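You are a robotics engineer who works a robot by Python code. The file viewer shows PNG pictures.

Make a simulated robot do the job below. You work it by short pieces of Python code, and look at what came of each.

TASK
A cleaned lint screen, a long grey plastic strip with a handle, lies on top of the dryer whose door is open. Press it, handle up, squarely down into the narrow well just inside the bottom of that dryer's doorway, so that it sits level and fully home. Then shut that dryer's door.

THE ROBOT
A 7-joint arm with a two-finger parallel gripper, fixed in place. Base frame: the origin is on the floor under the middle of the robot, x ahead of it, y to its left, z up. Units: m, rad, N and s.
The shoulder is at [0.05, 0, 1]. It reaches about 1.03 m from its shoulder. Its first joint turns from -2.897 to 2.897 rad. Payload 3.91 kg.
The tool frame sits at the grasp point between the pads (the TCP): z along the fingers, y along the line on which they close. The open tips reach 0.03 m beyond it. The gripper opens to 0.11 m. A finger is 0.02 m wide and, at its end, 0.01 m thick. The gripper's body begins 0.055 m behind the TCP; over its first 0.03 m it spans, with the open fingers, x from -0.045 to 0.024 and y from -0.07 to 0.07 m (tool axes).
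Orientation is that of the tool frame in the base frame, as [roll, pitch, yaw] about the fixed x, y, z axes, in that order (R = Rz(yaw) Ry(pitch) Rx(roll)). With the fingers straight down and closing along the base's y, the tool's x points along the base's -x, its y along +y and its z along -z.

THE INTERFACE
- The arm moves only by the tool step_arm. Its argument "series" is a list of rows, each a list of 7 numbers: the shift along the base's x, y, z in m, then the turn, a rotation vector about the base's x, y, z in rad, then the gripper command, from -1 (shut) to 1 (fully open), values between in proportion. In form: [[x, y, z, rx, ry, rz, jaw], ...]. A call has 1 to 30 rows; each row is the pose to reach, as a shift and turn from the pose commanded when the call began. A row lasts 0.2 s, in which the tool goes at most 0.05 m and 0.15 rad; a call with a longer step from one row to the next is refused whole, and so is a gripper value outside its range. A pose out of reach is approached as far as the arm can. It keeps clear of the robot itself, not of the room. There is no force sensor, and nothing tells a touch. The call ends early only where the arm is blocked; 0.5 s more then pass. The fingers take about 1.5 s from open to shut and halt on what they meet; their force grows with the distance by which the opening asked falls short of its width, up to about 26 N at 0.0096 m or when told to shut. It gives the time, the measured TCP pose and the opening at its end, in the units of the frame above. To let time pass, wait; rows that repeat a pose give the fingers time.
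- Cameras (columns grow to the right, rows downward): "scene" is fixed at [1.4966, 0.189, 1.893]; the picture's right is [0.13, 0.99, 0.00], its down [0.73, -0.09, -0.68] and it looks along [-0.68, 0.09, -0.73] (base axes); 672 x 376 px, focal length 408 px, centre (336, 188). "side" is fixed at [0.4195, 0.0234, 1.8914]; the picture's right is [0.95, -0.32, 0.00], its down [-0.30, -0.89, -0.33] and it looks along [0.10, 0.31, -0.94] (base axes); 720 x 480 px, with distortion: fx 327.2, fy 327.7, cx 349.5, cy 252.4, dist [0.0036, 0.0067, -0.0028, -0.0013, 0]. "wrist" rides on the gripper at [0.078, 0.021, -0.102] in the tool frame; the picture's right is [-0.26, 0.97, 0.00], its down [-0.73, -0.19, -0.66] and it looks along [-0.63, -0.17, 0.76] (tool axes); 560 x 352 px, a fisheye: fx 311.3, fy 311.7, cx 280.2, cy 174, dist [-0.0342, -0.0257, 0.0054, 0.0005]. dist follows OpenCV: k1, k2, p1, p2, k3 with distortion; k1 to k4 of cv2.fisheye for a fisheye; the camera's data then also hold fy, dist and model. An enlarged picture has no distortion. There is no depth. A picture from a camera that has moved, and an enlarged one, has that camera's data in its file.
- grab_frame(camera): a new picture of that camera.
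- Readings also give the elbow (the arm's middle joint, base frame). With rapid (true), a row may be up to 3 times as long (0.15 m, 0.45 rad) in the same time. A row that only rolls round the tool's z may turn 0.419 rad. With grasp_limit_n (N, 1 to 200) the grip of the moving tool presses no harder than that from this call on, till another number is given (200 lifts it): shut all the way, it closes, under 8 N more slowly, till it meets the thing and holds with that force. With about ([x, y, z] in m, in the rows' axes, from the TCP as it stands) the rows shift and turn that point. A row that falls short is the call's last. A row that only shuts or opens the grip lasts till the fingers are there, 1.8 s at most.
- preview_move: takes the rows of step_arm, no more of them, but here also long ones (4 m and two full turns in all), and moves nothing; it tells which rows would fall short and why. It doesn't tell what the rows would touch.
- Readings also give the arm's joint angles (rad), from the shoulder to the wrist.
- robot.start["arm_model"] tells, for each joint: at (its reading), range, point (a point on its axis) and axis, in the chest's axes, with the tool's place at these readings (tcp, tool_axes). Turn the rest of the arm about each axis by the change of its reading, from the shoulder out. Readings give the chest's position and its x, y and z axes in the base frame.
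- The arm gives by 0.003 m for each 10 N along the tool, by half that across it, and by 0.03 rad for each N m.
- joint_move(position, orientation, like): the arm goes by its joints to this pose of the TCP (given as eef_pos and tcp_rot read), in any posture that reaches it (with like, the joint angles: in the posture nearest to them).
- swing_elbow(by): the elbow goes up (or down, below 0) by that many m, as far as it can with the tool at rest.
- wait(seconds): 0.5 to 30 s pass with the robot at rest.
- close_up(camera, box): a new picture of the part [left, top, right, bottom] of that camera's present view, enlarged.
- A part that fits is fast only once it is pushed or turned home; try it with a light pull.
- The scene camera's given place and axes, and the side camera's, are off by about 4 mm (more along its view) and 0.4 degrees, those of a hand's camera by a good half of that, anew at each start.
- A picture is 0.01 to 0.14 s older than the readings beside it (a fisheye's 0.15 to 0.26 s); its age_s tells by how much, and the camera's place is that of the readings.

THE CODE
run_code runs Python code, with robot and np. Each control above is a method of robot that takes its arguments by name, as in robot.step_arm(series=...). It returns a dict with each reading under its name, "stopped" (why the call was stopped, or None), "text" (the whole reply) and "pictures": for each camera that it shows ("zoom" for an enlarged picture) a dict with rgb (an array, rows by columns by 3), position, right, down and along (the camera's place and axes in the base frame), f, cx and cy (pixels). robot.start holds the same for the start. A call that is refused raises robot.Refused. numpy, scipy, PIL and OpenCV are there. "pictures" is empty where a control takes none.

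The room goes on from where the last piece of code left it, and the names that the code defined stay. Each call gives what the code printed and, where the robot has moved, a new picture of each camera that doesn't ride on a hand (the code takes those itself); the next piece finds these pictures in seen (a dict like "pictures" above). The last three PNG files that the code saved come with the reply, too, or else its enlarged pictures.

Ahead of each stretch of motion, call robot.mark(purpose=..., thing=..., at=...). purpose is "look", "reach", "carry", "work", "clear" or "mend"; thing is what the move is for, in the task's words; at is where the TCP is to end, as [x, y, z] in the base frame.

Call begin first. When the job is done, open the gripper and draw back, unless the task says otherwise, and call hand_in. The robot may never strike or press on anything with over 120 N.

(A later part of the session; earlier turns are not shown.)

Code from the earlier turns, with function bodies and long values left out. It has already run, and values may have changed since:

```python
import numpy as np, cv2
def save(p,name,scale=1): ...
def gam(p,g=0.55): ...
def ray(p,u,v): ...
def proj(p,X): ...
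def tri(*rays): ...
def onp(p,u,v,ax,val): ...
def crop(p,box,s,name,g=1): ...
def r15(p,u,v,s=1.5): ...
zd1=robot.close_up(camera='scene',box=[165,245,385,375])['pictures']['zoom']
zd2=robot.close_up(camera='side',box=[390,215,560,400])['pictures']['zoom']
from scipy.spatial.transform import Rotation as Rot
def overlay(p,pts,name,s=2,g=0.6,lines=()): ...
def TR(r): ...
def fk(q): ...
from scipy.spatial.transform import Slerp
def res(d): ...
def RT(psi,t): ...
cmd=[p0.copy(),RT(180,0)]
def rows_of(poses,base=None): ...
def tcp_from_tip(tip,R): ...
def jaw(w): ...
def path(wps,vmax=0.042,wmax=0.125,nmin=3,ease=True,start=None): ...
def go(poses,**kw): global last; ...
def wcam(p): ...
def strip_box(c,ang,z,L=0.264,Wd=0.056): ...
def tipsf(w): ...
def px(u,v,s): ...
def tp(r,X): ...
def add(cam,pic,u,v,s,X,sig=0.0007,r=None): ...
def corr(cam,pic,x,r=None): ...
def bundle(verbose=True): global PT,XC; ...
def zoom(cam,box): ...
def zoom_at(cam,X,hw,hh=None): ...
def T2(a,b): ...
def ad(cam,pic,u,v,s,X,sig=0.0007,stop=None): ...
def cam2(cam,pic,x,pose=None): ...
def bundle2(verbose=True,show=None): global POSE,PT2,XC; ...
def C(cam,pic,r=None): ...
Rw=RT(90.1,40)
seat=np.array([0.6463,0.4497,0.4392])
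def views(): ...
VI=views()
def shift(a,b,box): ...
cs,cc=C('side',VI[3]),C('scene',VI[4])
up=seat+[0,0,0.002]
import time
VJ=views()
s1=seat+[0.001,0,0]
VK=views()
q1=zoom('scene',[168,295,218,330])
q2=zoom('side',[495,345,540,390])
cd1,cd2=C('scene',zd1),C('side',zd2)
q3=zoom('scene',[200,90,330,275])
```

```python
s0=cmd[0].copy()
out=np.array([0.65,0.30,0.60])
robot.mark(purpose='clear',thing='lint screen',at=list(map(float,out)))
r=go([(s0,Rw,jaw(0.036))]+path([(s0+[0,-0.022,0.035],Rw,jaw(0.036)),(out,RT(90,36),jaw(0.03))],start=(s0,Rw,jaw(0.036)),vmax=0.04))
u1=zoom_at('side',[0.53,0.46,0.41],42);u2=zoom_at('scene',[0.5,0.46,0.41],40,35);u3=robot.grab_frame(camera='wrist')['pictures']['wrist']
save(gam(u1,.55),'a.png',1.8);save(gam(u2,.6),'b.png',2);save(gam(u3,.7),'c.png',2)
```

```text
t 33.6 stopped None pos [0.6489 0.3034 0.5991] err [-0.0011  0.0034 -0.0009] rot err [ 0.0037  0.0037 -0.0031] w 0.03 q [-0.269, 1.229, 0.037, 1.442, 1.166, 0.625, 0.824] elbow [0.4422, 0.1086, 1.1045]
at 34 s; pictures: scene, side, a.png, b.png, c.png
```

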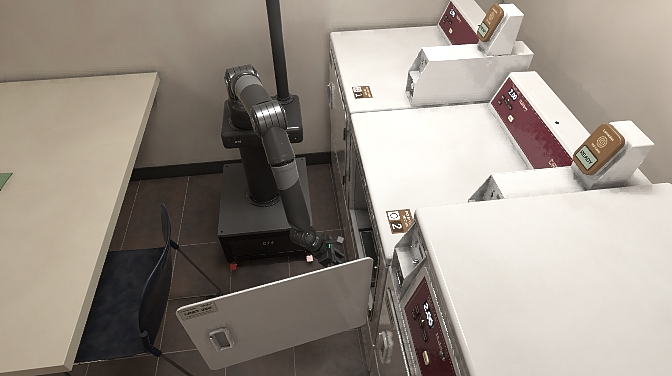

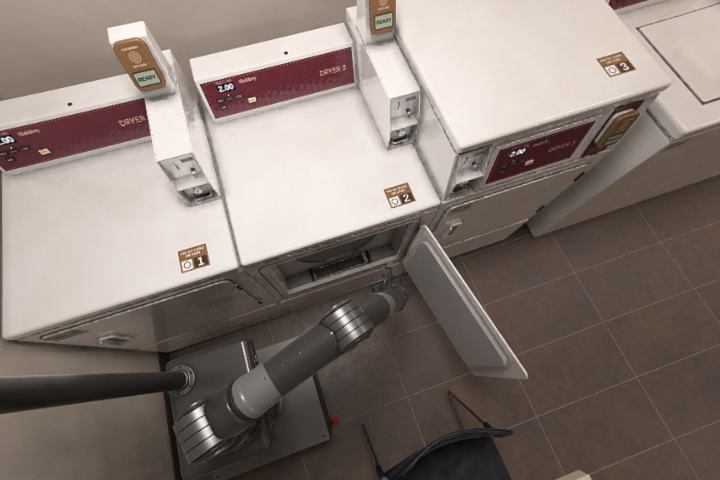

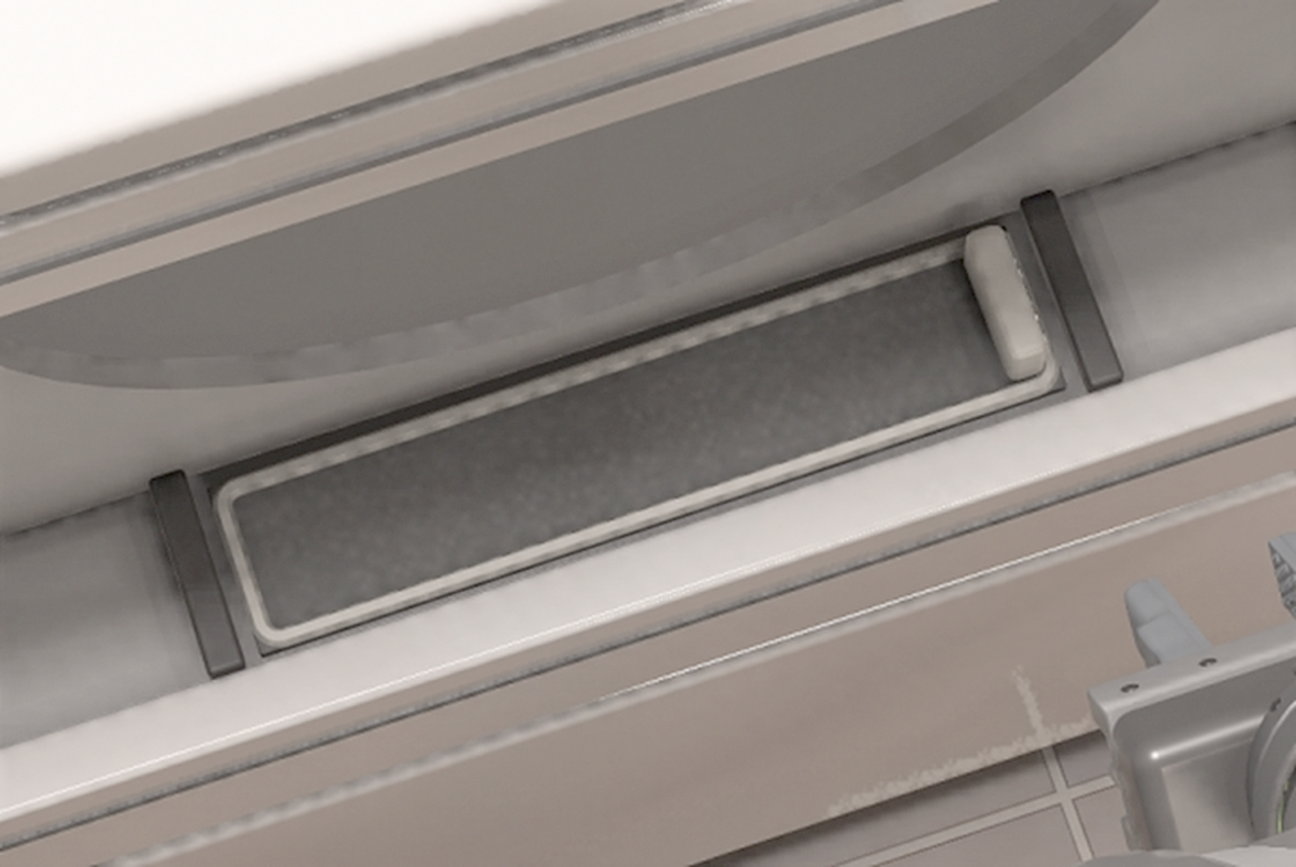

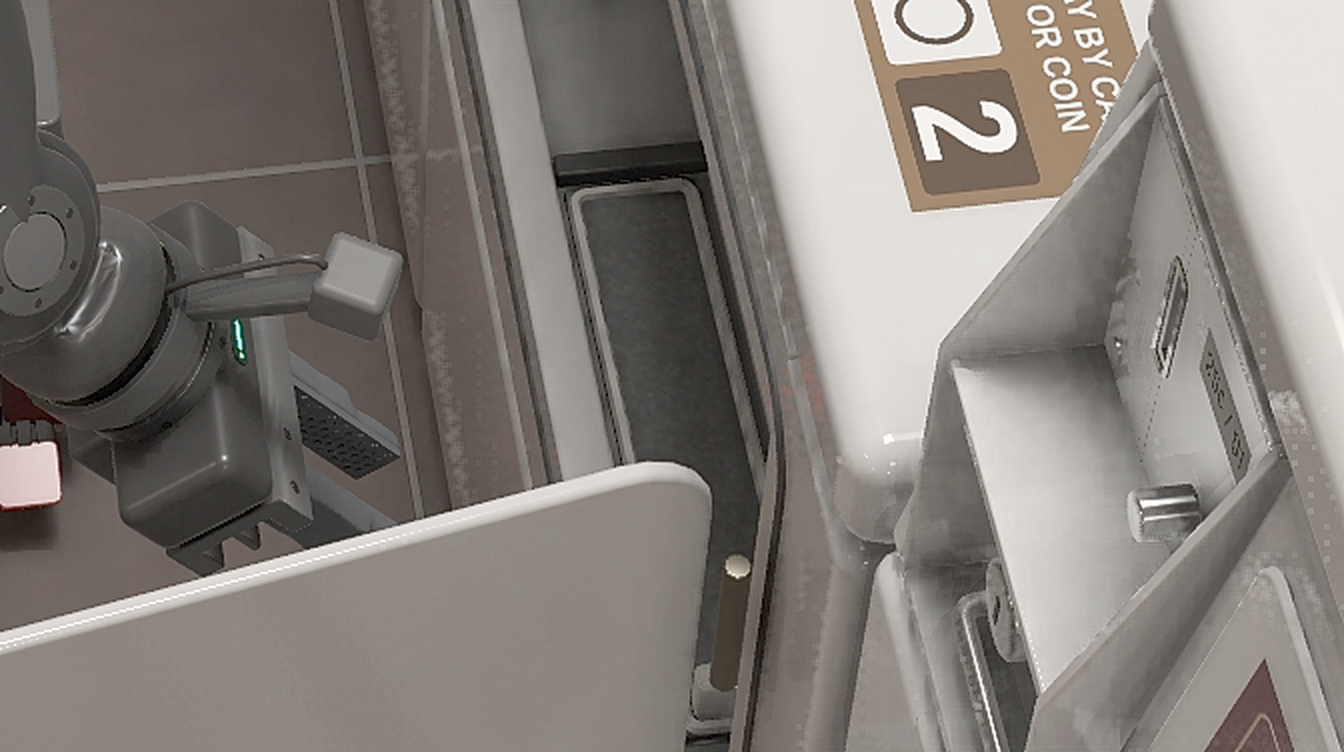

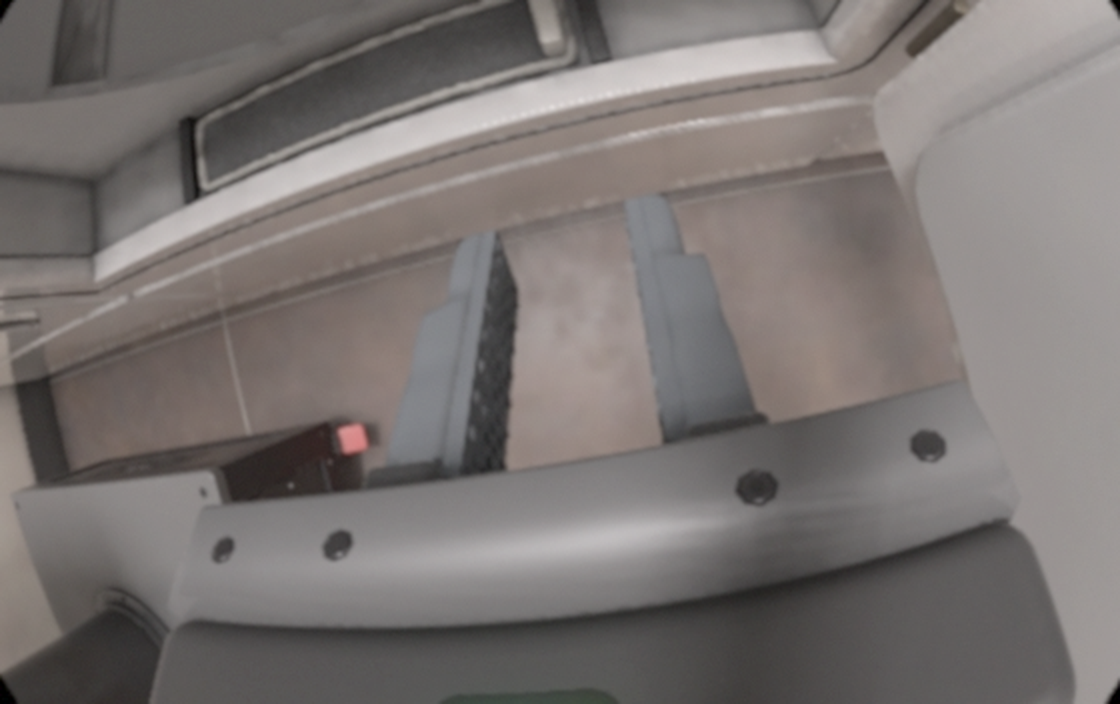

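```python
HG=np.array([0.8242,0.3972,0]);ZT=0.851
def un(phi):
    a=np.radians(phi);u=np.array([np.cos(a),np.sin(a),0]);return u,np.array([-u[1],u[0],0])
print(un(280.1),un(180))
FP=np.array([[sx*0.01,sy*(0.01 if z>0.008 else 0.0145),z] for sx in(-1,1) for sy in(-1,1) for z in np.arange(0.03,-0.0551,-0.001)])
def Rdoor(phi):
    s=np.clip((280.1-phi)/100.1,0,1)
    lx=np.radians(np.interp(s,[0,0.35,1],[22,0,0]));ly=np.radians(np.interp(s,[0,0.15,0.85,1],[0,0,45,45]))
    d=np.array([np.tan(lx),np.tan(ly),-1]);d/=np.linalg.norm(d)
    ax=np.cross([0,0,-1],d);n=np.linalg.norm(ax)
    return (Rot.from_rotvec(ax/n*np.arcsin(n)).as_matrix() if n>1e-9 else np.eye(3))@RT(90,0)
def door_pose(phi,gap=0.0,rad=None,ztip=0.815,R=None):
    R=Rdoor(phi) if R is None else R;u,n=un(phi);rad=rad or np.interp(phi,[180,280],[0.44,0.39])
    p=HG+rad*u+[0,0,ztip]-0.03*R[:,2]
    F=p+FP@R.T;F=F[F[:,2]<ZT-0.003]
    dmin=((F-HG)@n).min()
    return p+n*(-0.0035+gap-dmin),R
for ph in (280.1,260,240,220,200,180): print(ph,door_pose(ph)[0],door_pose(ph)[1][:,2])
pH,RH=door_pose(280.1,0.012)
above=pH-0.07*RH[:,2]
Rs=Slerp([0,1],Rot.from_matrix([cmd[1],RH]))
app=path([(np.array([0.665,0.17,0.80]),Rs(0.35).as_matrix(),-1),(np.array([0.76,0.07,0.925]),Rs(0.75).as_matrix(),-1),(above+[-0.025,0.003,0.018],RH,-1),(above,RH,-1),(pH,RH,-1)],vmax=0.043)
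u,n=un(280.1)
BODY=np.array([[x,y,z] for x in(-0.045,0.024) for y in(-.07,.07) for z in(-0.055,-0.085,-0.11)]+[[0.078+a,0.021+b,-0.102+c] for a in(-.02,.025) for b in(-.02,.02) for c in(-.03,.01)])
def door_clear(p,R,phi):
    u,n=un(phi);X=p+np.r_[FP,BODY]@R.T;a=(X-HG)@n;z=X[:,2]
    dn=np.maximum(np.maximum(a+0.0035,np.where(z>0.81,-0.015,-0.045)-a),0);dz=np.maximum(z-ZT,0)
    return np.hypot(dn,dz).min()
print(len(app),np.array([door_clear(p,R,280.1) for p,R,_ in app]))
sw=[(*door_pose(ph),-1) for ph in np.linspace(280.1,180,12)]
print(robot.preview_move(series=rows_of(app[1::2]+[app[-1]]+sw))['text'])
arc=lambda z:[list(HG+0.60*un(ph)[0]+[0,0,z]) for ph in np.linspace(280,180,15)]
sd=robot.grab_frame(camera='side')['pictures']['side'];sc=robot.grab_frame(camera='scene')['pictures']['scene']
overlay(C('side',sd),[],'a.png',1.8,.7,[arc(.85),arc(.385),arc(0)]);overlay(C('scene',sc),[],'b.png',2,.7,[arc(.85),arc(.385),arc(0)])
```

```text
(array([ 0.1754, -0.9845,  0.    ]), array([0.9845, 0.1754, 0.    ])) (array([-1.,  0.,  0.]), array([-0., -1.,  0.]))
280.1 [0.9076 0.0179 0.8428] [ 0.3746  0.     -0.9272]
260 [ 0.7672 -0.0015  0.8446] [ 0.1627  0.0562 -0.9851]
240 [0.6286 0.0284 0.8438] [ 0.      0.2775 -0.9607]
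220 [0.5087 0.1053 0.8413] [ 0.      0.4841 -0.875 ]
200 [0.4225 0.2236 0.8374] [ 0.      0.6665 -0.7455]
180 [0.3842 0.3724 0.8362] [ 0.      0.7071 -0.7071]
17 [0.0786 0.082  0.0856 0.0882 0.0993 0.1212 0.1254 0.1316 0.1333 0.1163
 0.0976 0.0718 0.052  0.0391 0.0187 0.0138 0.0099]
every row is in reach
at 34 s; pictures: scene, side, a.png, b.png
```

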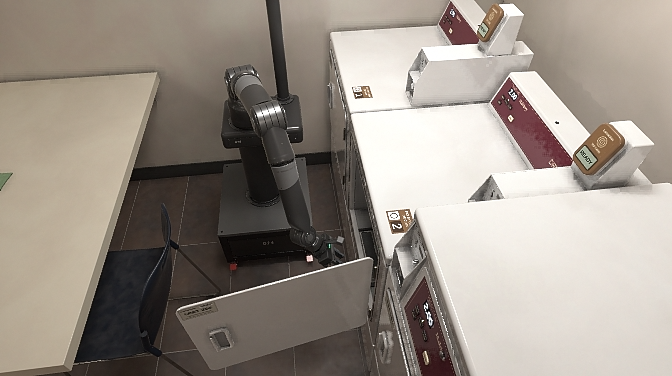

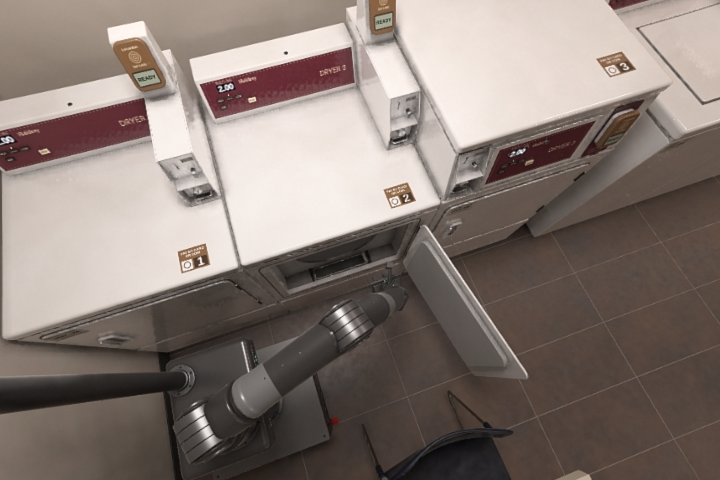

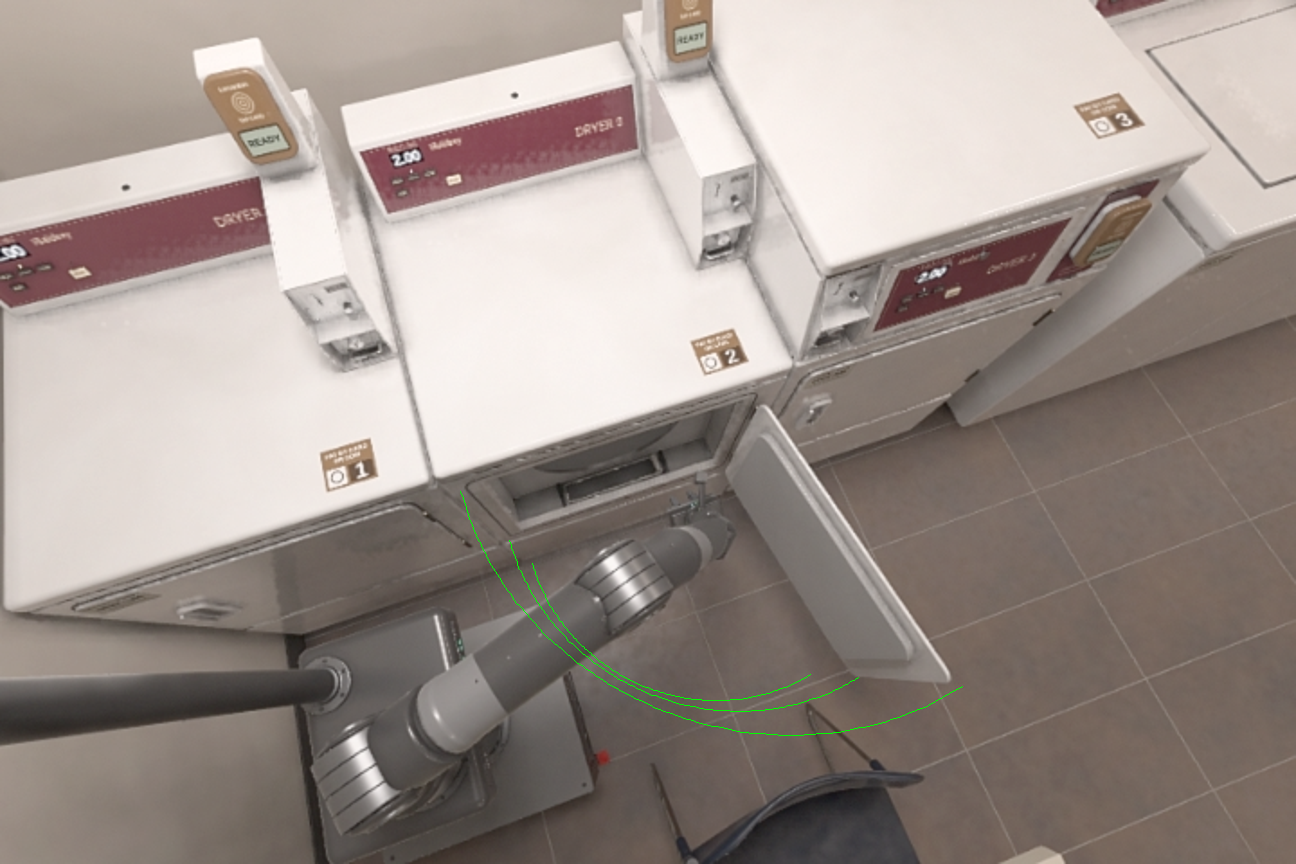

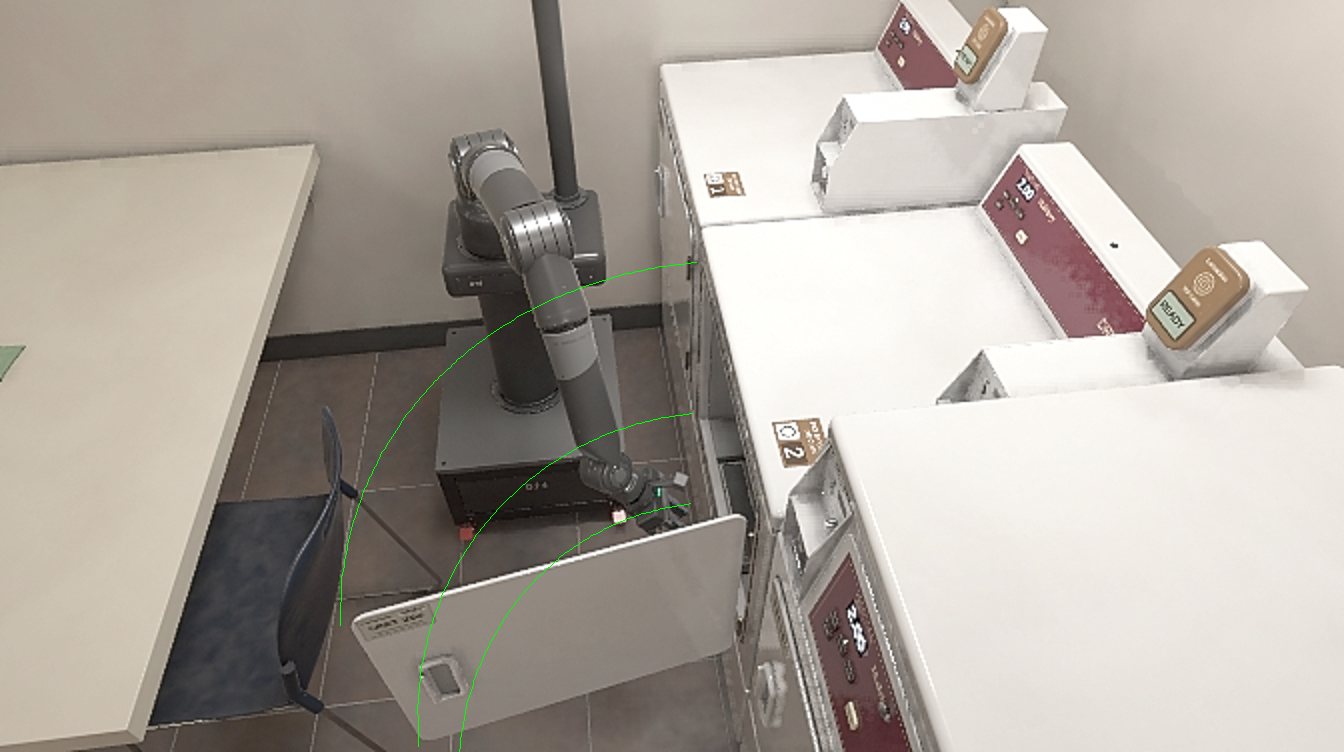

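```python
robot.mark(purpose='reach',thing='dryer door',at=list(map(float,pH)))
r=go(app)
v1=zoom_at('scene',pH,45,35);v2=zoom_at('side',pH,45,35)
top=[list(HG+a*u-0.0035*n+[0,0,ZT]) for a in(0.03,0.57)]
overlay(C('scene',v1),[],'a.png',2,.7,[top]);overlay(C('side',v2),[],'b.png',1.5,.7,[top])
```

```text
t 37.5 stopped None pos [0.9188 0.0222 0.8429] err [-0.0006  0.0022  0.0001] rot err [-0.001   0.0024  0.0022] w 0.0 q [-0.213, 1.215, -0.545, 0.744, 0.609, 0.904, 1.372] elbow [0.4528, 0.065, 1.1168]
at 38 s; pictures: scene, side, a.png, b.png
```

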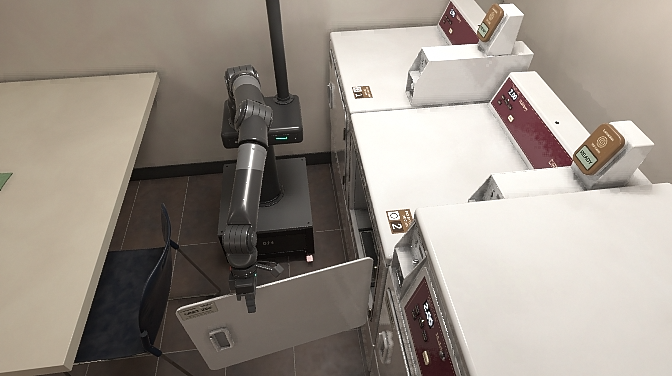

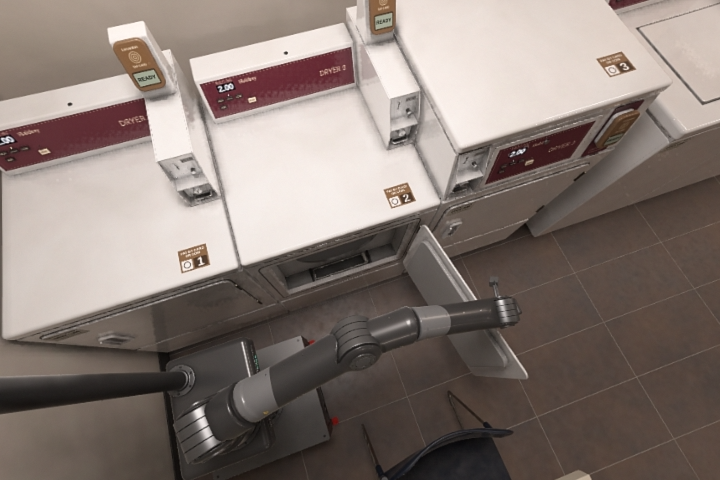

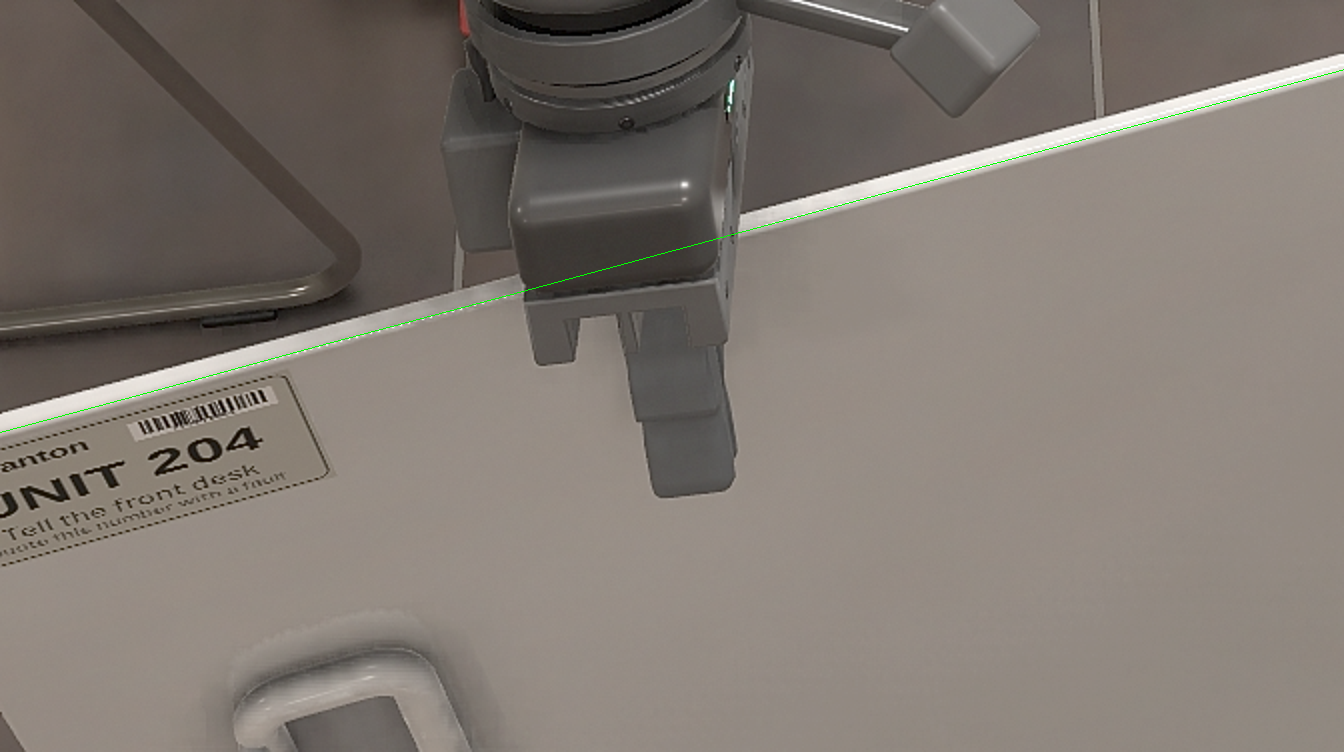

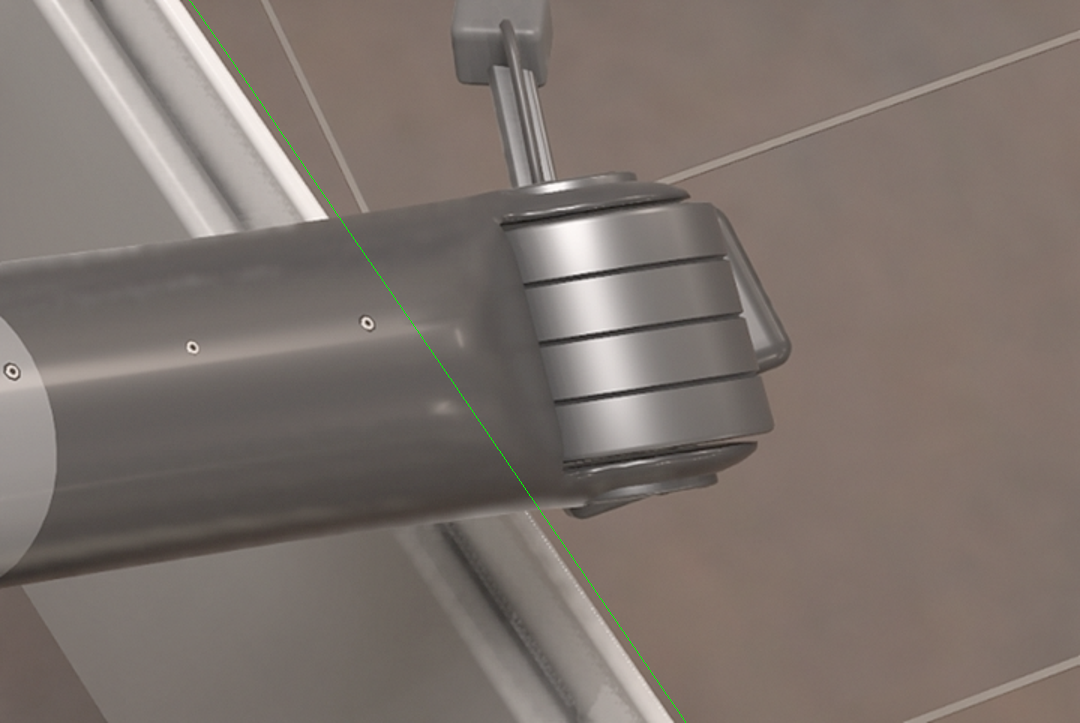

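```python
v=np.r_[0.3,0.55,0.8,np.ones(21),0.8,0.6,0.4,0.25]
phs=280.1-np.cumsum(v)/v.sum()*(280.1-185)
sw=[(*door_pose(280.1,0.004),-1)]+[(*door_pose(ph),-1) for ph in phs]
P=np.array([cmd[0]]+[p for p,_,_ in sw]);print(np.linalg.norm(np.diff(P,axis=0),axis=1))
robot.mark(purpose='work',thing='dryer door',at=list(map(float,door_pose(180)[0])))
r=go(sw)
def door_top(phi):
    u,n=un(phi);return [list(HG+a*u-0.0035*n+[0,0,ZT]) for a in(0.03,0.57)]
v1=zoom_at('scene',[0.5,0.38,0.8],85,70);v2=zoom_at('side',[0.52,0.39,0.82],100,60)
overlay(C('scene',v1),[],'a.png',2,.7,[door_top(185)]);overlay(C('side',v2),[],'b.png',1.8,.7,[door_top(185)])
save(gam(robot.grab_frame(camera='wrist')['pictures']['wrist'],.8),'c.png',2)
```

```text
[0.008  0.0121 0.0153 0.0222 0.0277 0.0266 0.0269 0.0273 0.0273 0.0275
 0.0271 0.0275 0.0279 0.0277 0.0273 0.0274 0.0276 0.0278 0.0279 0.0281
 0.0283 0.0285 0.0287 0.0289 0.0294 0.0239 0.018  0.012  0.0075]
t 43.7 stopped None pos [0.3871 0.3318 0.8363] err [-0.0016 -0.0017  0.0001] rot err [-0.0044 -0.0004  0.0048] w 0.0 q [-0.386, 0.49, 0.136, 2.356, 1.752, 0.618, 0.401] elbow [0.2636, 0.092, 1.3546]
at 44 s; pictures: scene, side, a.png, b.png, c.png
```

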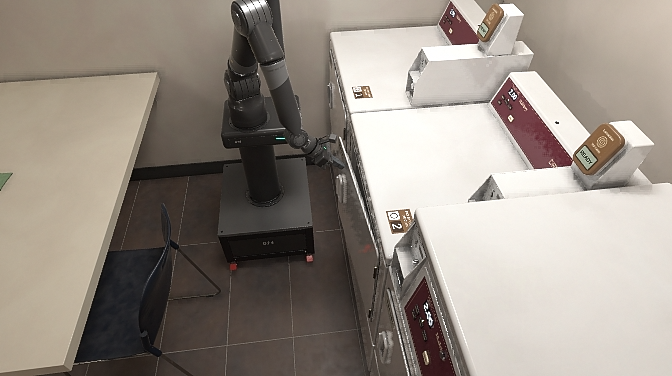

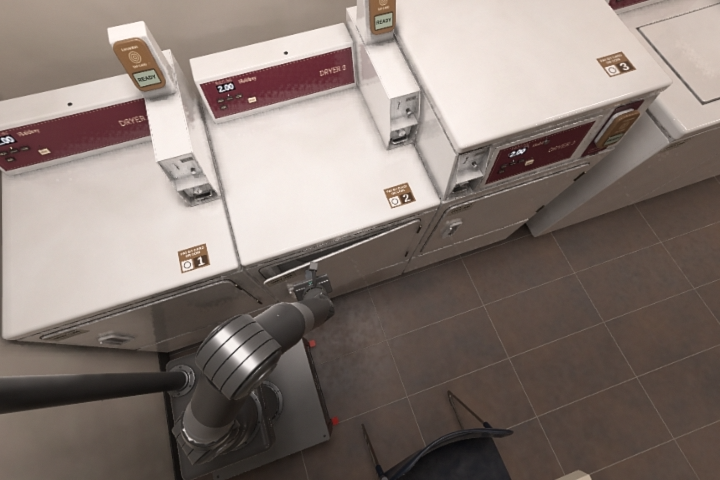

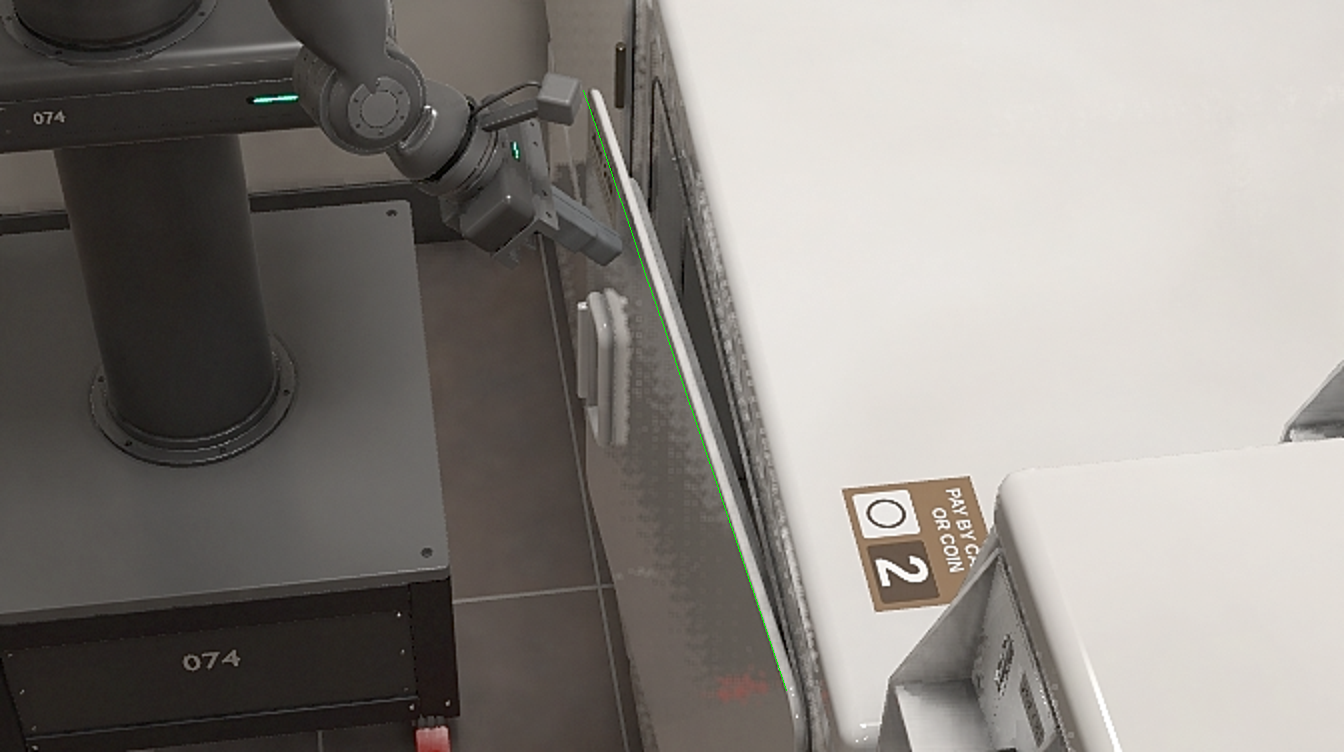

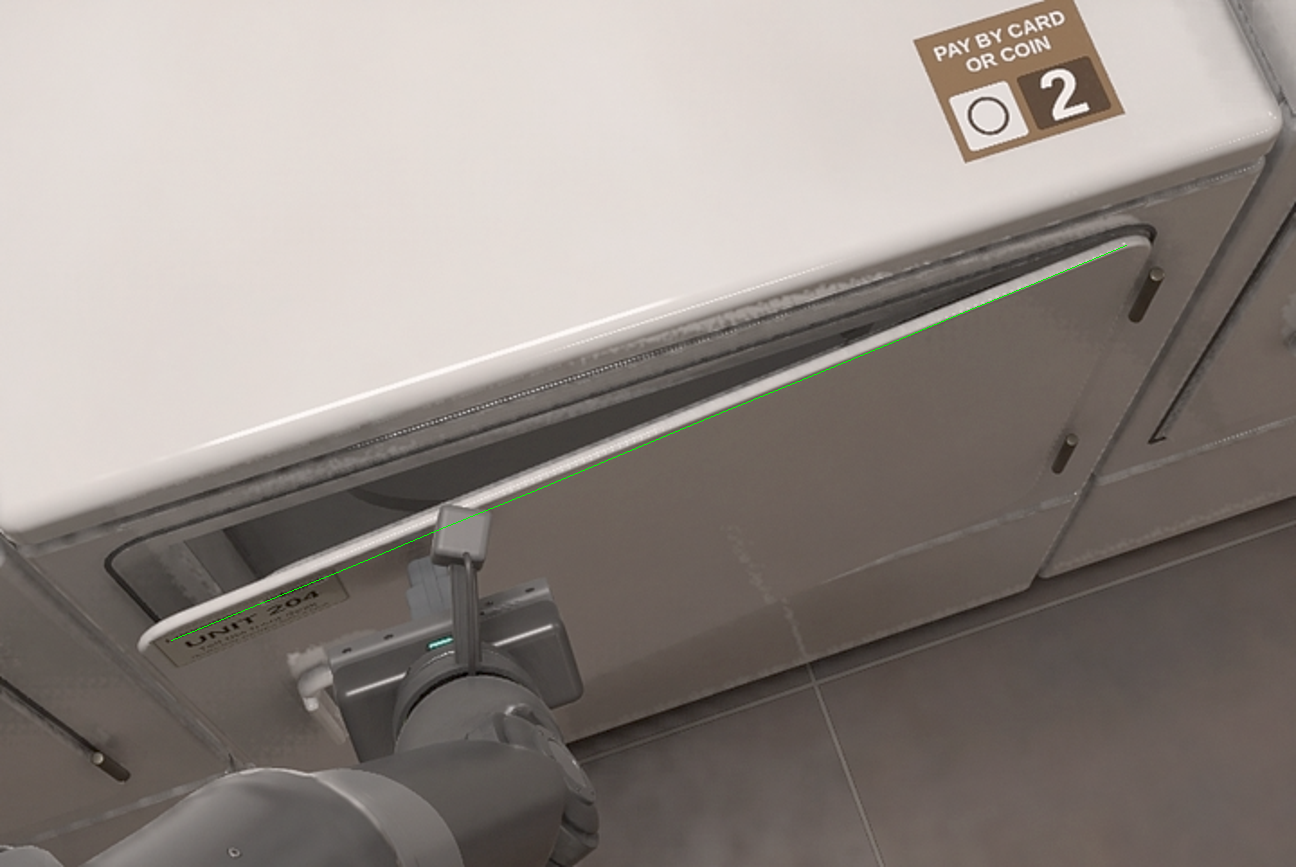

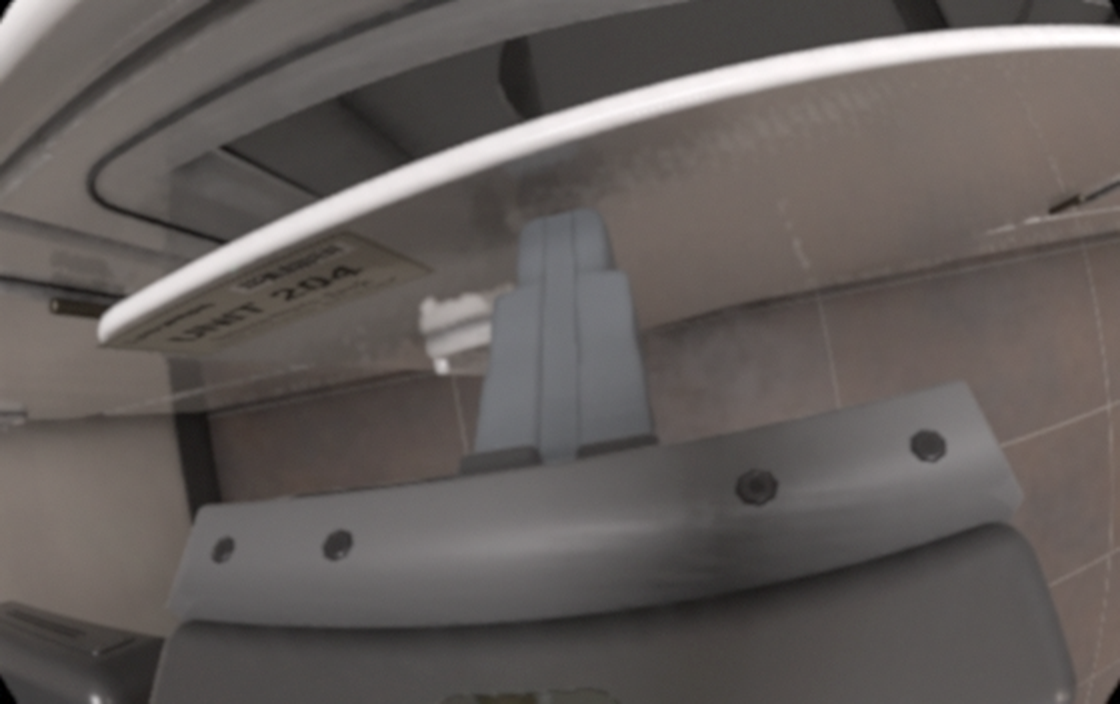

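```python
fin=door_pose(180,-0.004)
robot.mark(purpose='work',thing='dryer door',at=list(map(float,fin[0])))
r=go([(*door_pose(ph),-1) for ph in (184,182.6,181.3,180.4)]+[(*door_pose(180,-0.001),-1),(*fin,-1)])
time.sleep(0.3)
def dviews():
    v1=zoom_at('scene',[0.3,0.40,0.8],40,30);v2=zoom_at('side',[0.45,0.39,0.82],120,70);v3=robot.grab_frame(camera='wrist')['pictures']['wrist']
    overlay(C('scene',v1),[],'a.png',2,.7);overlay(C('side',v2),[],'b.png',1.8,.7);save(gam(v3,.8),'c.png',2)
    return v1,v2,v3
D1=dviews()
```

```text
t 45.3 stopped None pos [0.3844 0.3721 0.8358] err [ 0.0002 -0.0043 -0.0004] rot err [-0.0084 -0.0011  0.0011] w 0.0 q [-0.461, 0.51, 0.155, 2.309, 1.815, 0.571, 0.429] elbow [0.2635, 0.1109, 1.3472]
at 45 s; pictures: scene, side, a.png, b.png, c.png
```

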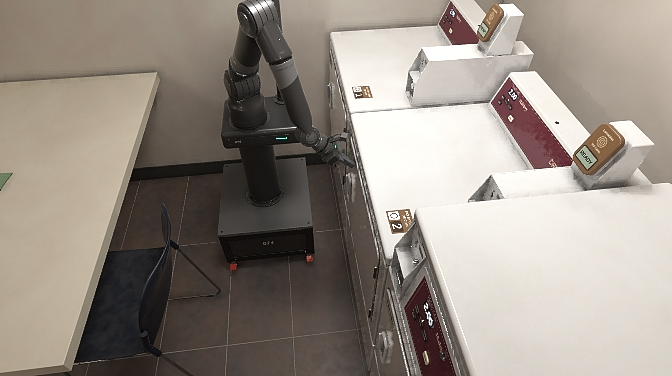

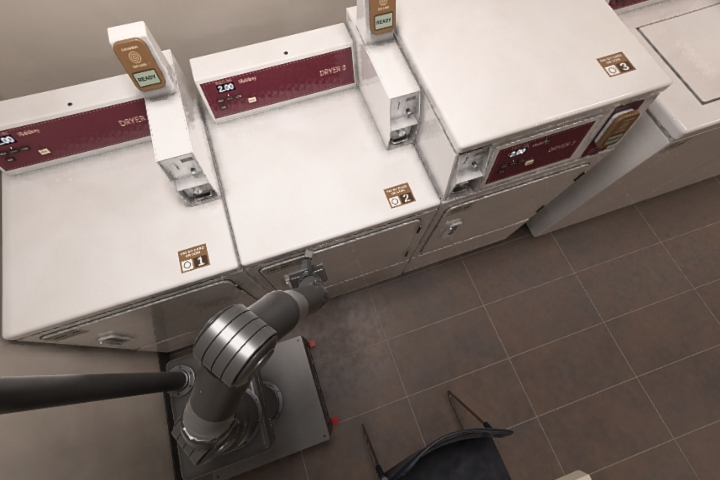

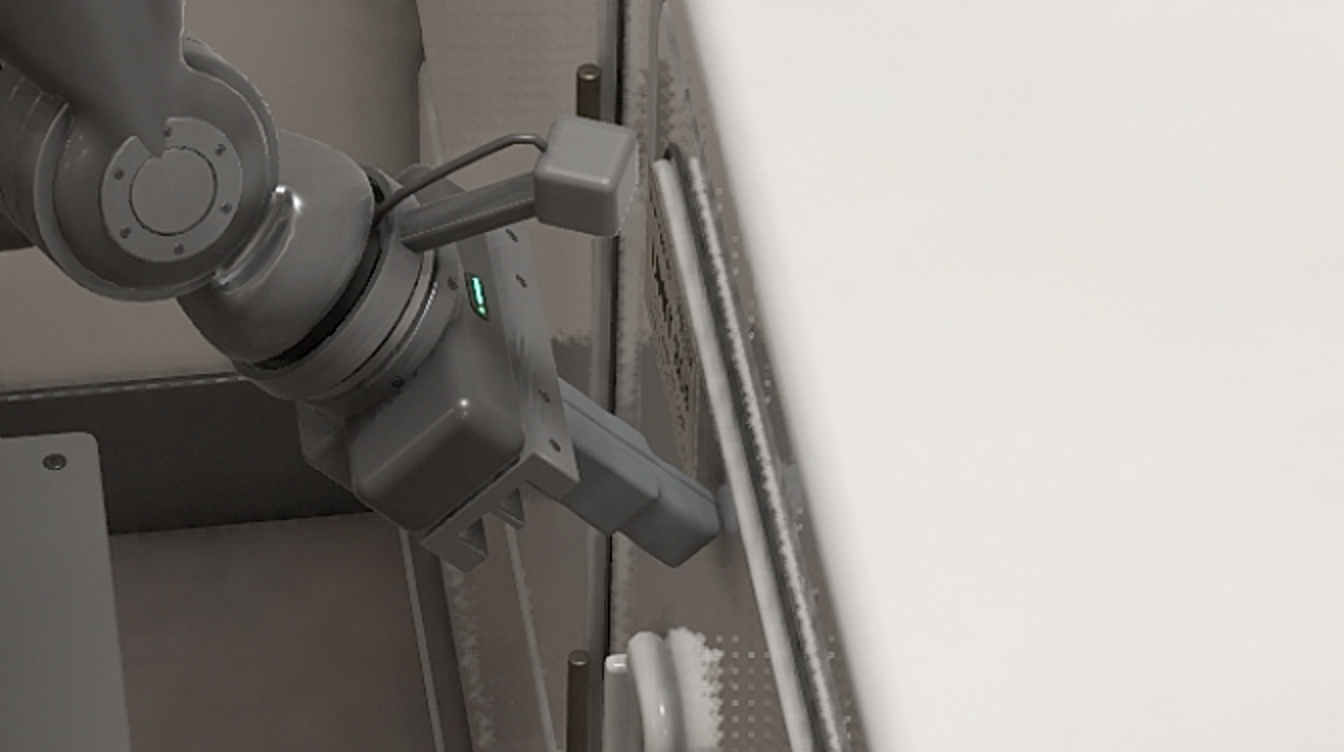

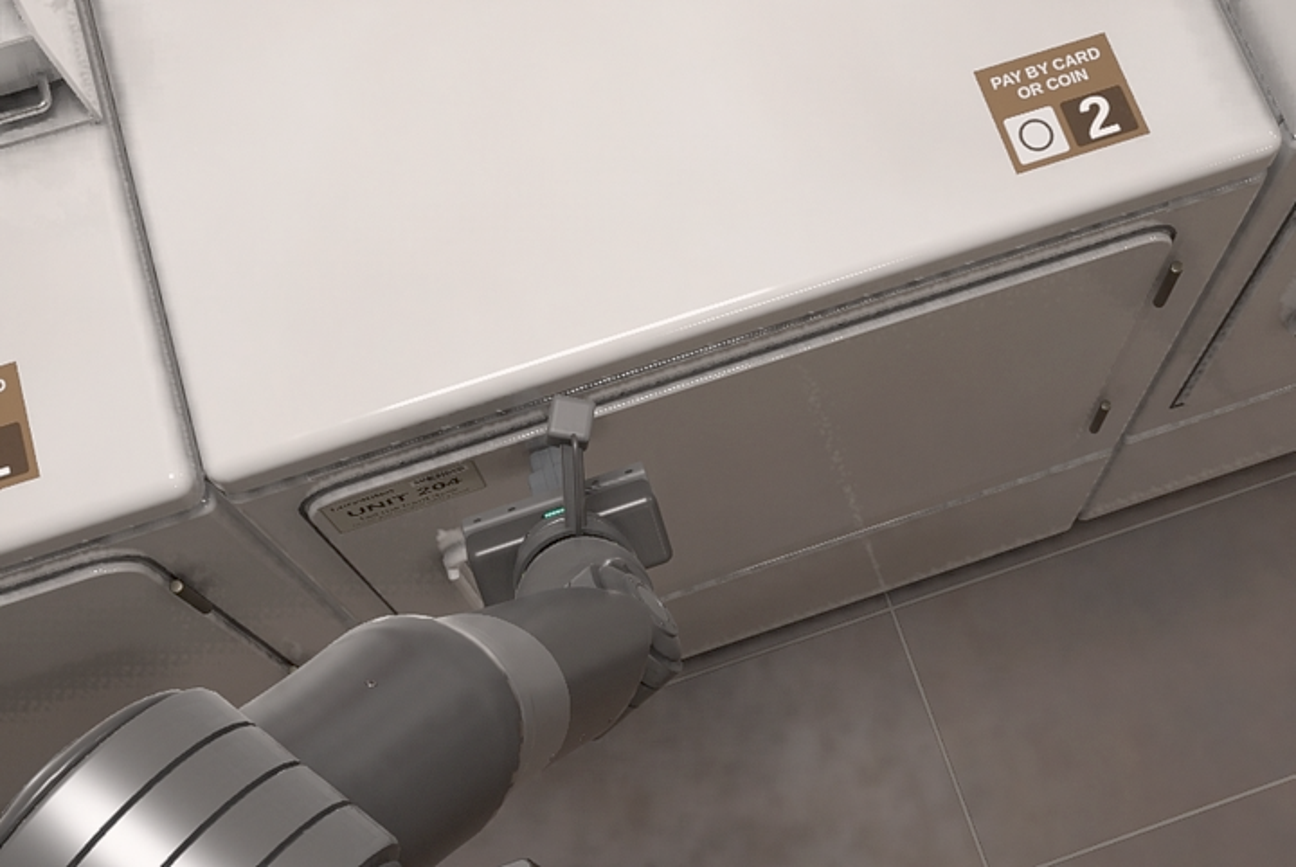

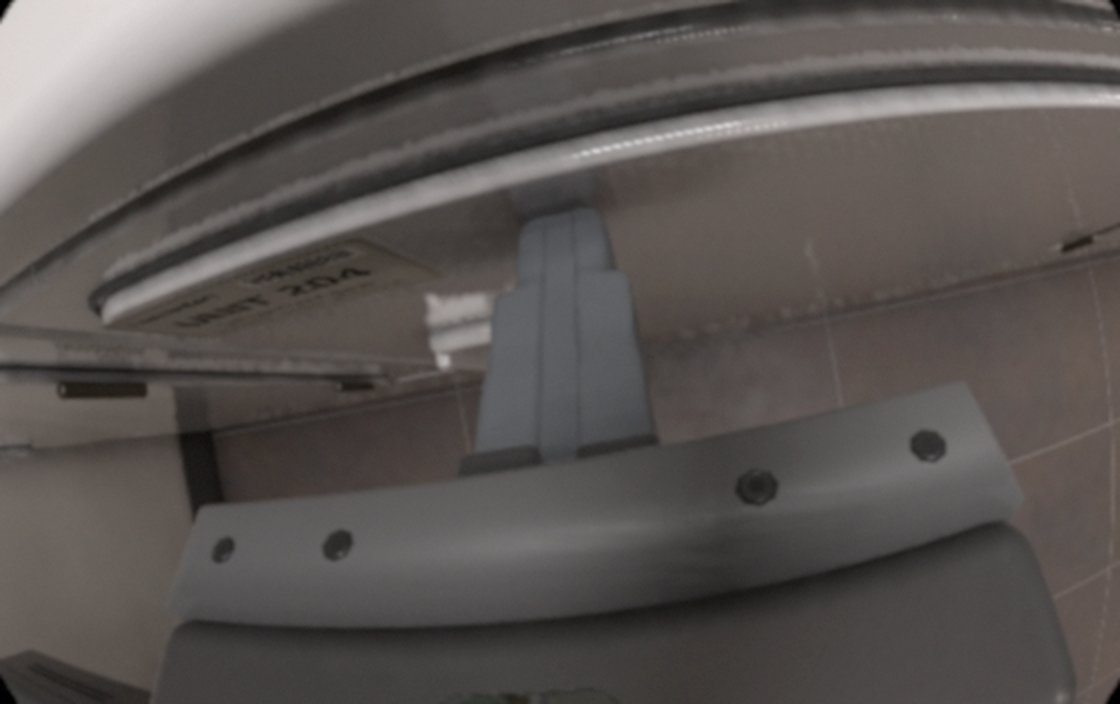

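```python
x1=zoom_at('side',[0.245,0.405,0.85],16,11);x2=zoom_at('side',[0.79,0.405,0.85],16,11);x3=zoom_at('side',[0.11,0.405,0.85],16,11)
for x,nm in((x1,'a.png'),(x2,'b.png'),(x3,'c.png')):
    overlay(C('side',x),[],nm,1.5,.6,[[[-0.2,y,0.851],[0.9,y,0.851]] for y in(0.395,0.415)])
```

```text
at 45 s; pictures: a.png, b.png, c.png
```

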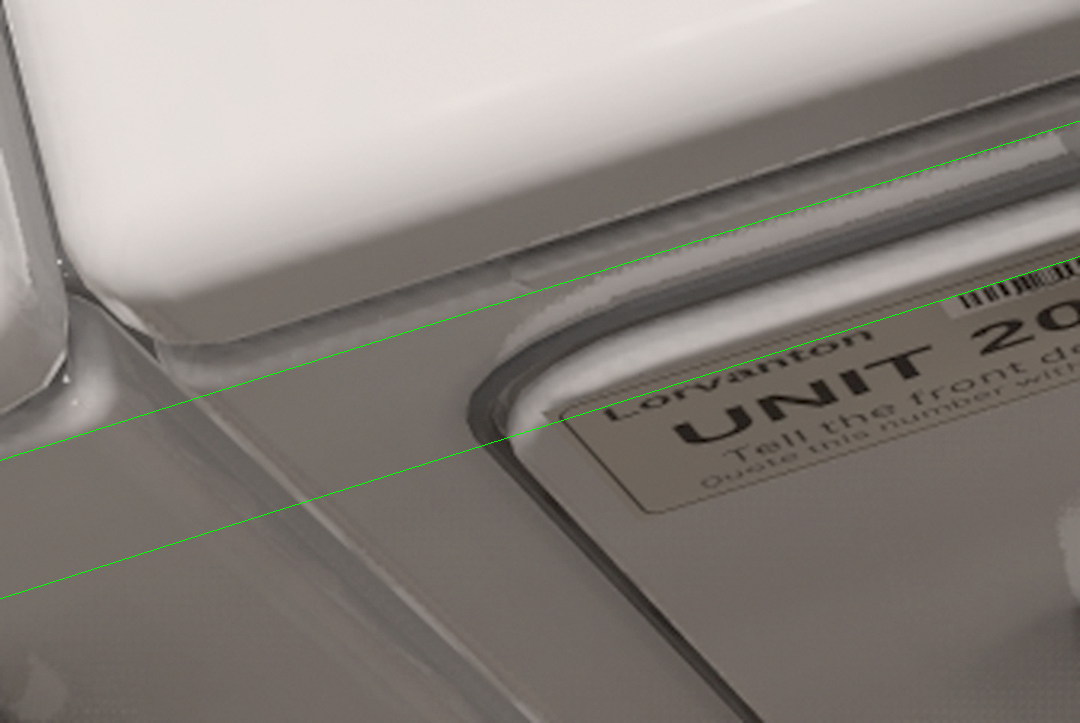

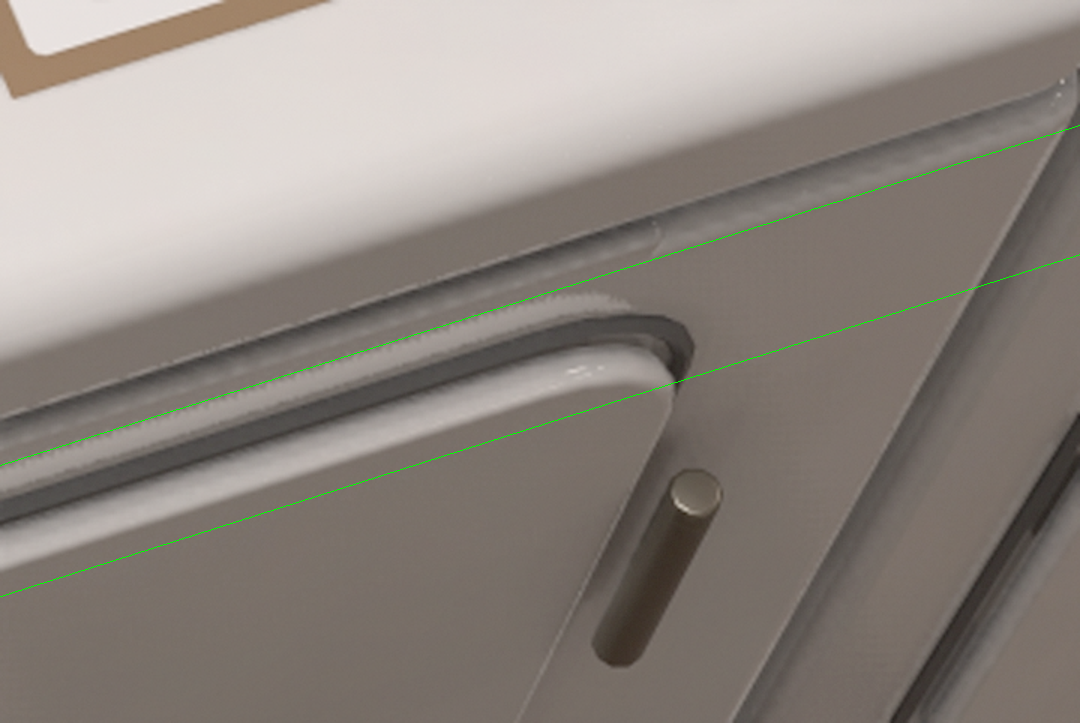

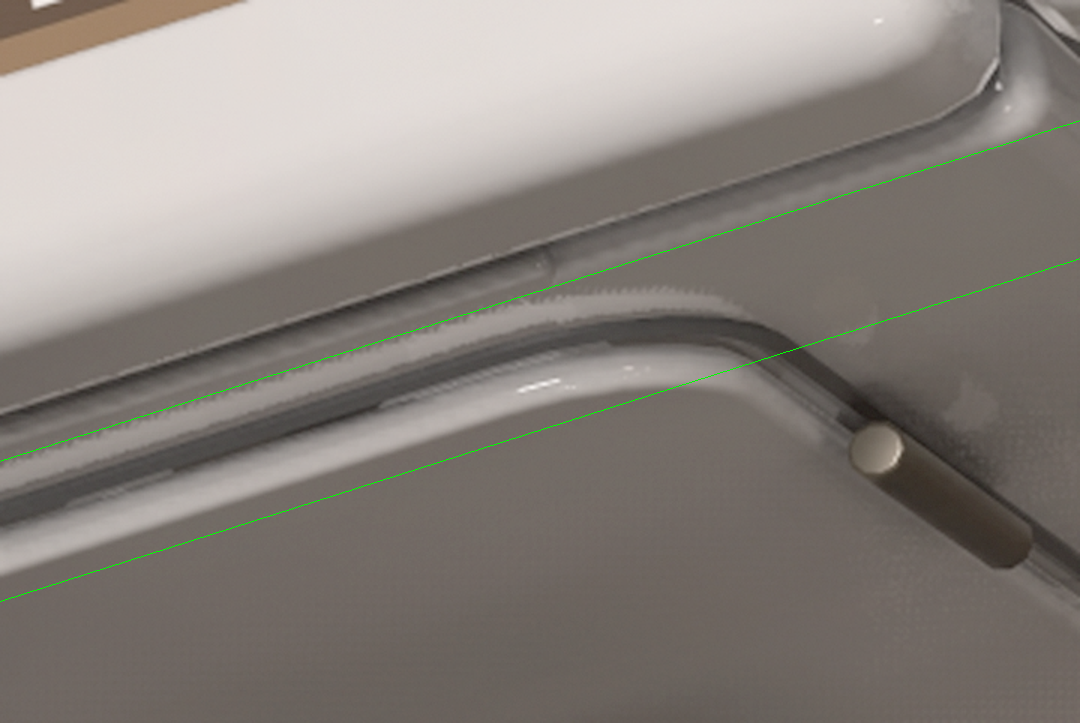

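```python
s0=cmd[0].copy();Rf=cmd[1].copy()
back=s0+[0.03,-0.10,0.08]
robot.mark(purpose='clear',thing='dryer door',at=list(map(float,back)))
r=go(path([(s0+[0.002,-0.025,0.008],Rf,-0.6),(back,RT(90,35),1.0)],vmax=0.028))
time.sleep(2)
print(robot.grab_frame(camera='scene').get('gripper_width'))
y1=zoom_at('side',[0.245,0.405,0.85],16,11)
print(shift(x1,y1,(330,130,700,340)))
overlay(C('side',y1),[],'a.png',1.5,.6,[[[-0.2,y,0.851],[0.9,y,0.851]] for y in(0.395,0.415)])
save(gam(zoom_at('side',[0.5,0.5,0.85],150,110),.8),'b.png',1.8)
save(gam(zoom_at('scene',[0.45,0.38,0.8],90,70),.8),'c.png',2)
```

```text
t 47.0 stopped None pos [0.4145 0.2762 0.9156] err [ 0.0003 -0.0002 -0.0006] rot err [ 0.0001  0.0013 -0.0019] w 0.1101 q [-0.401, 0.255, 0.009, 2.302, 1.107, 0.625, 1.044] elbow [0.1817, 0.0547, 1.3945]
None
(array([0.0576, 0.0519], dtype=float32), 0.9983293040742126)
at 47 s; pictures: scene, side, a.png, b.png, c.png
```

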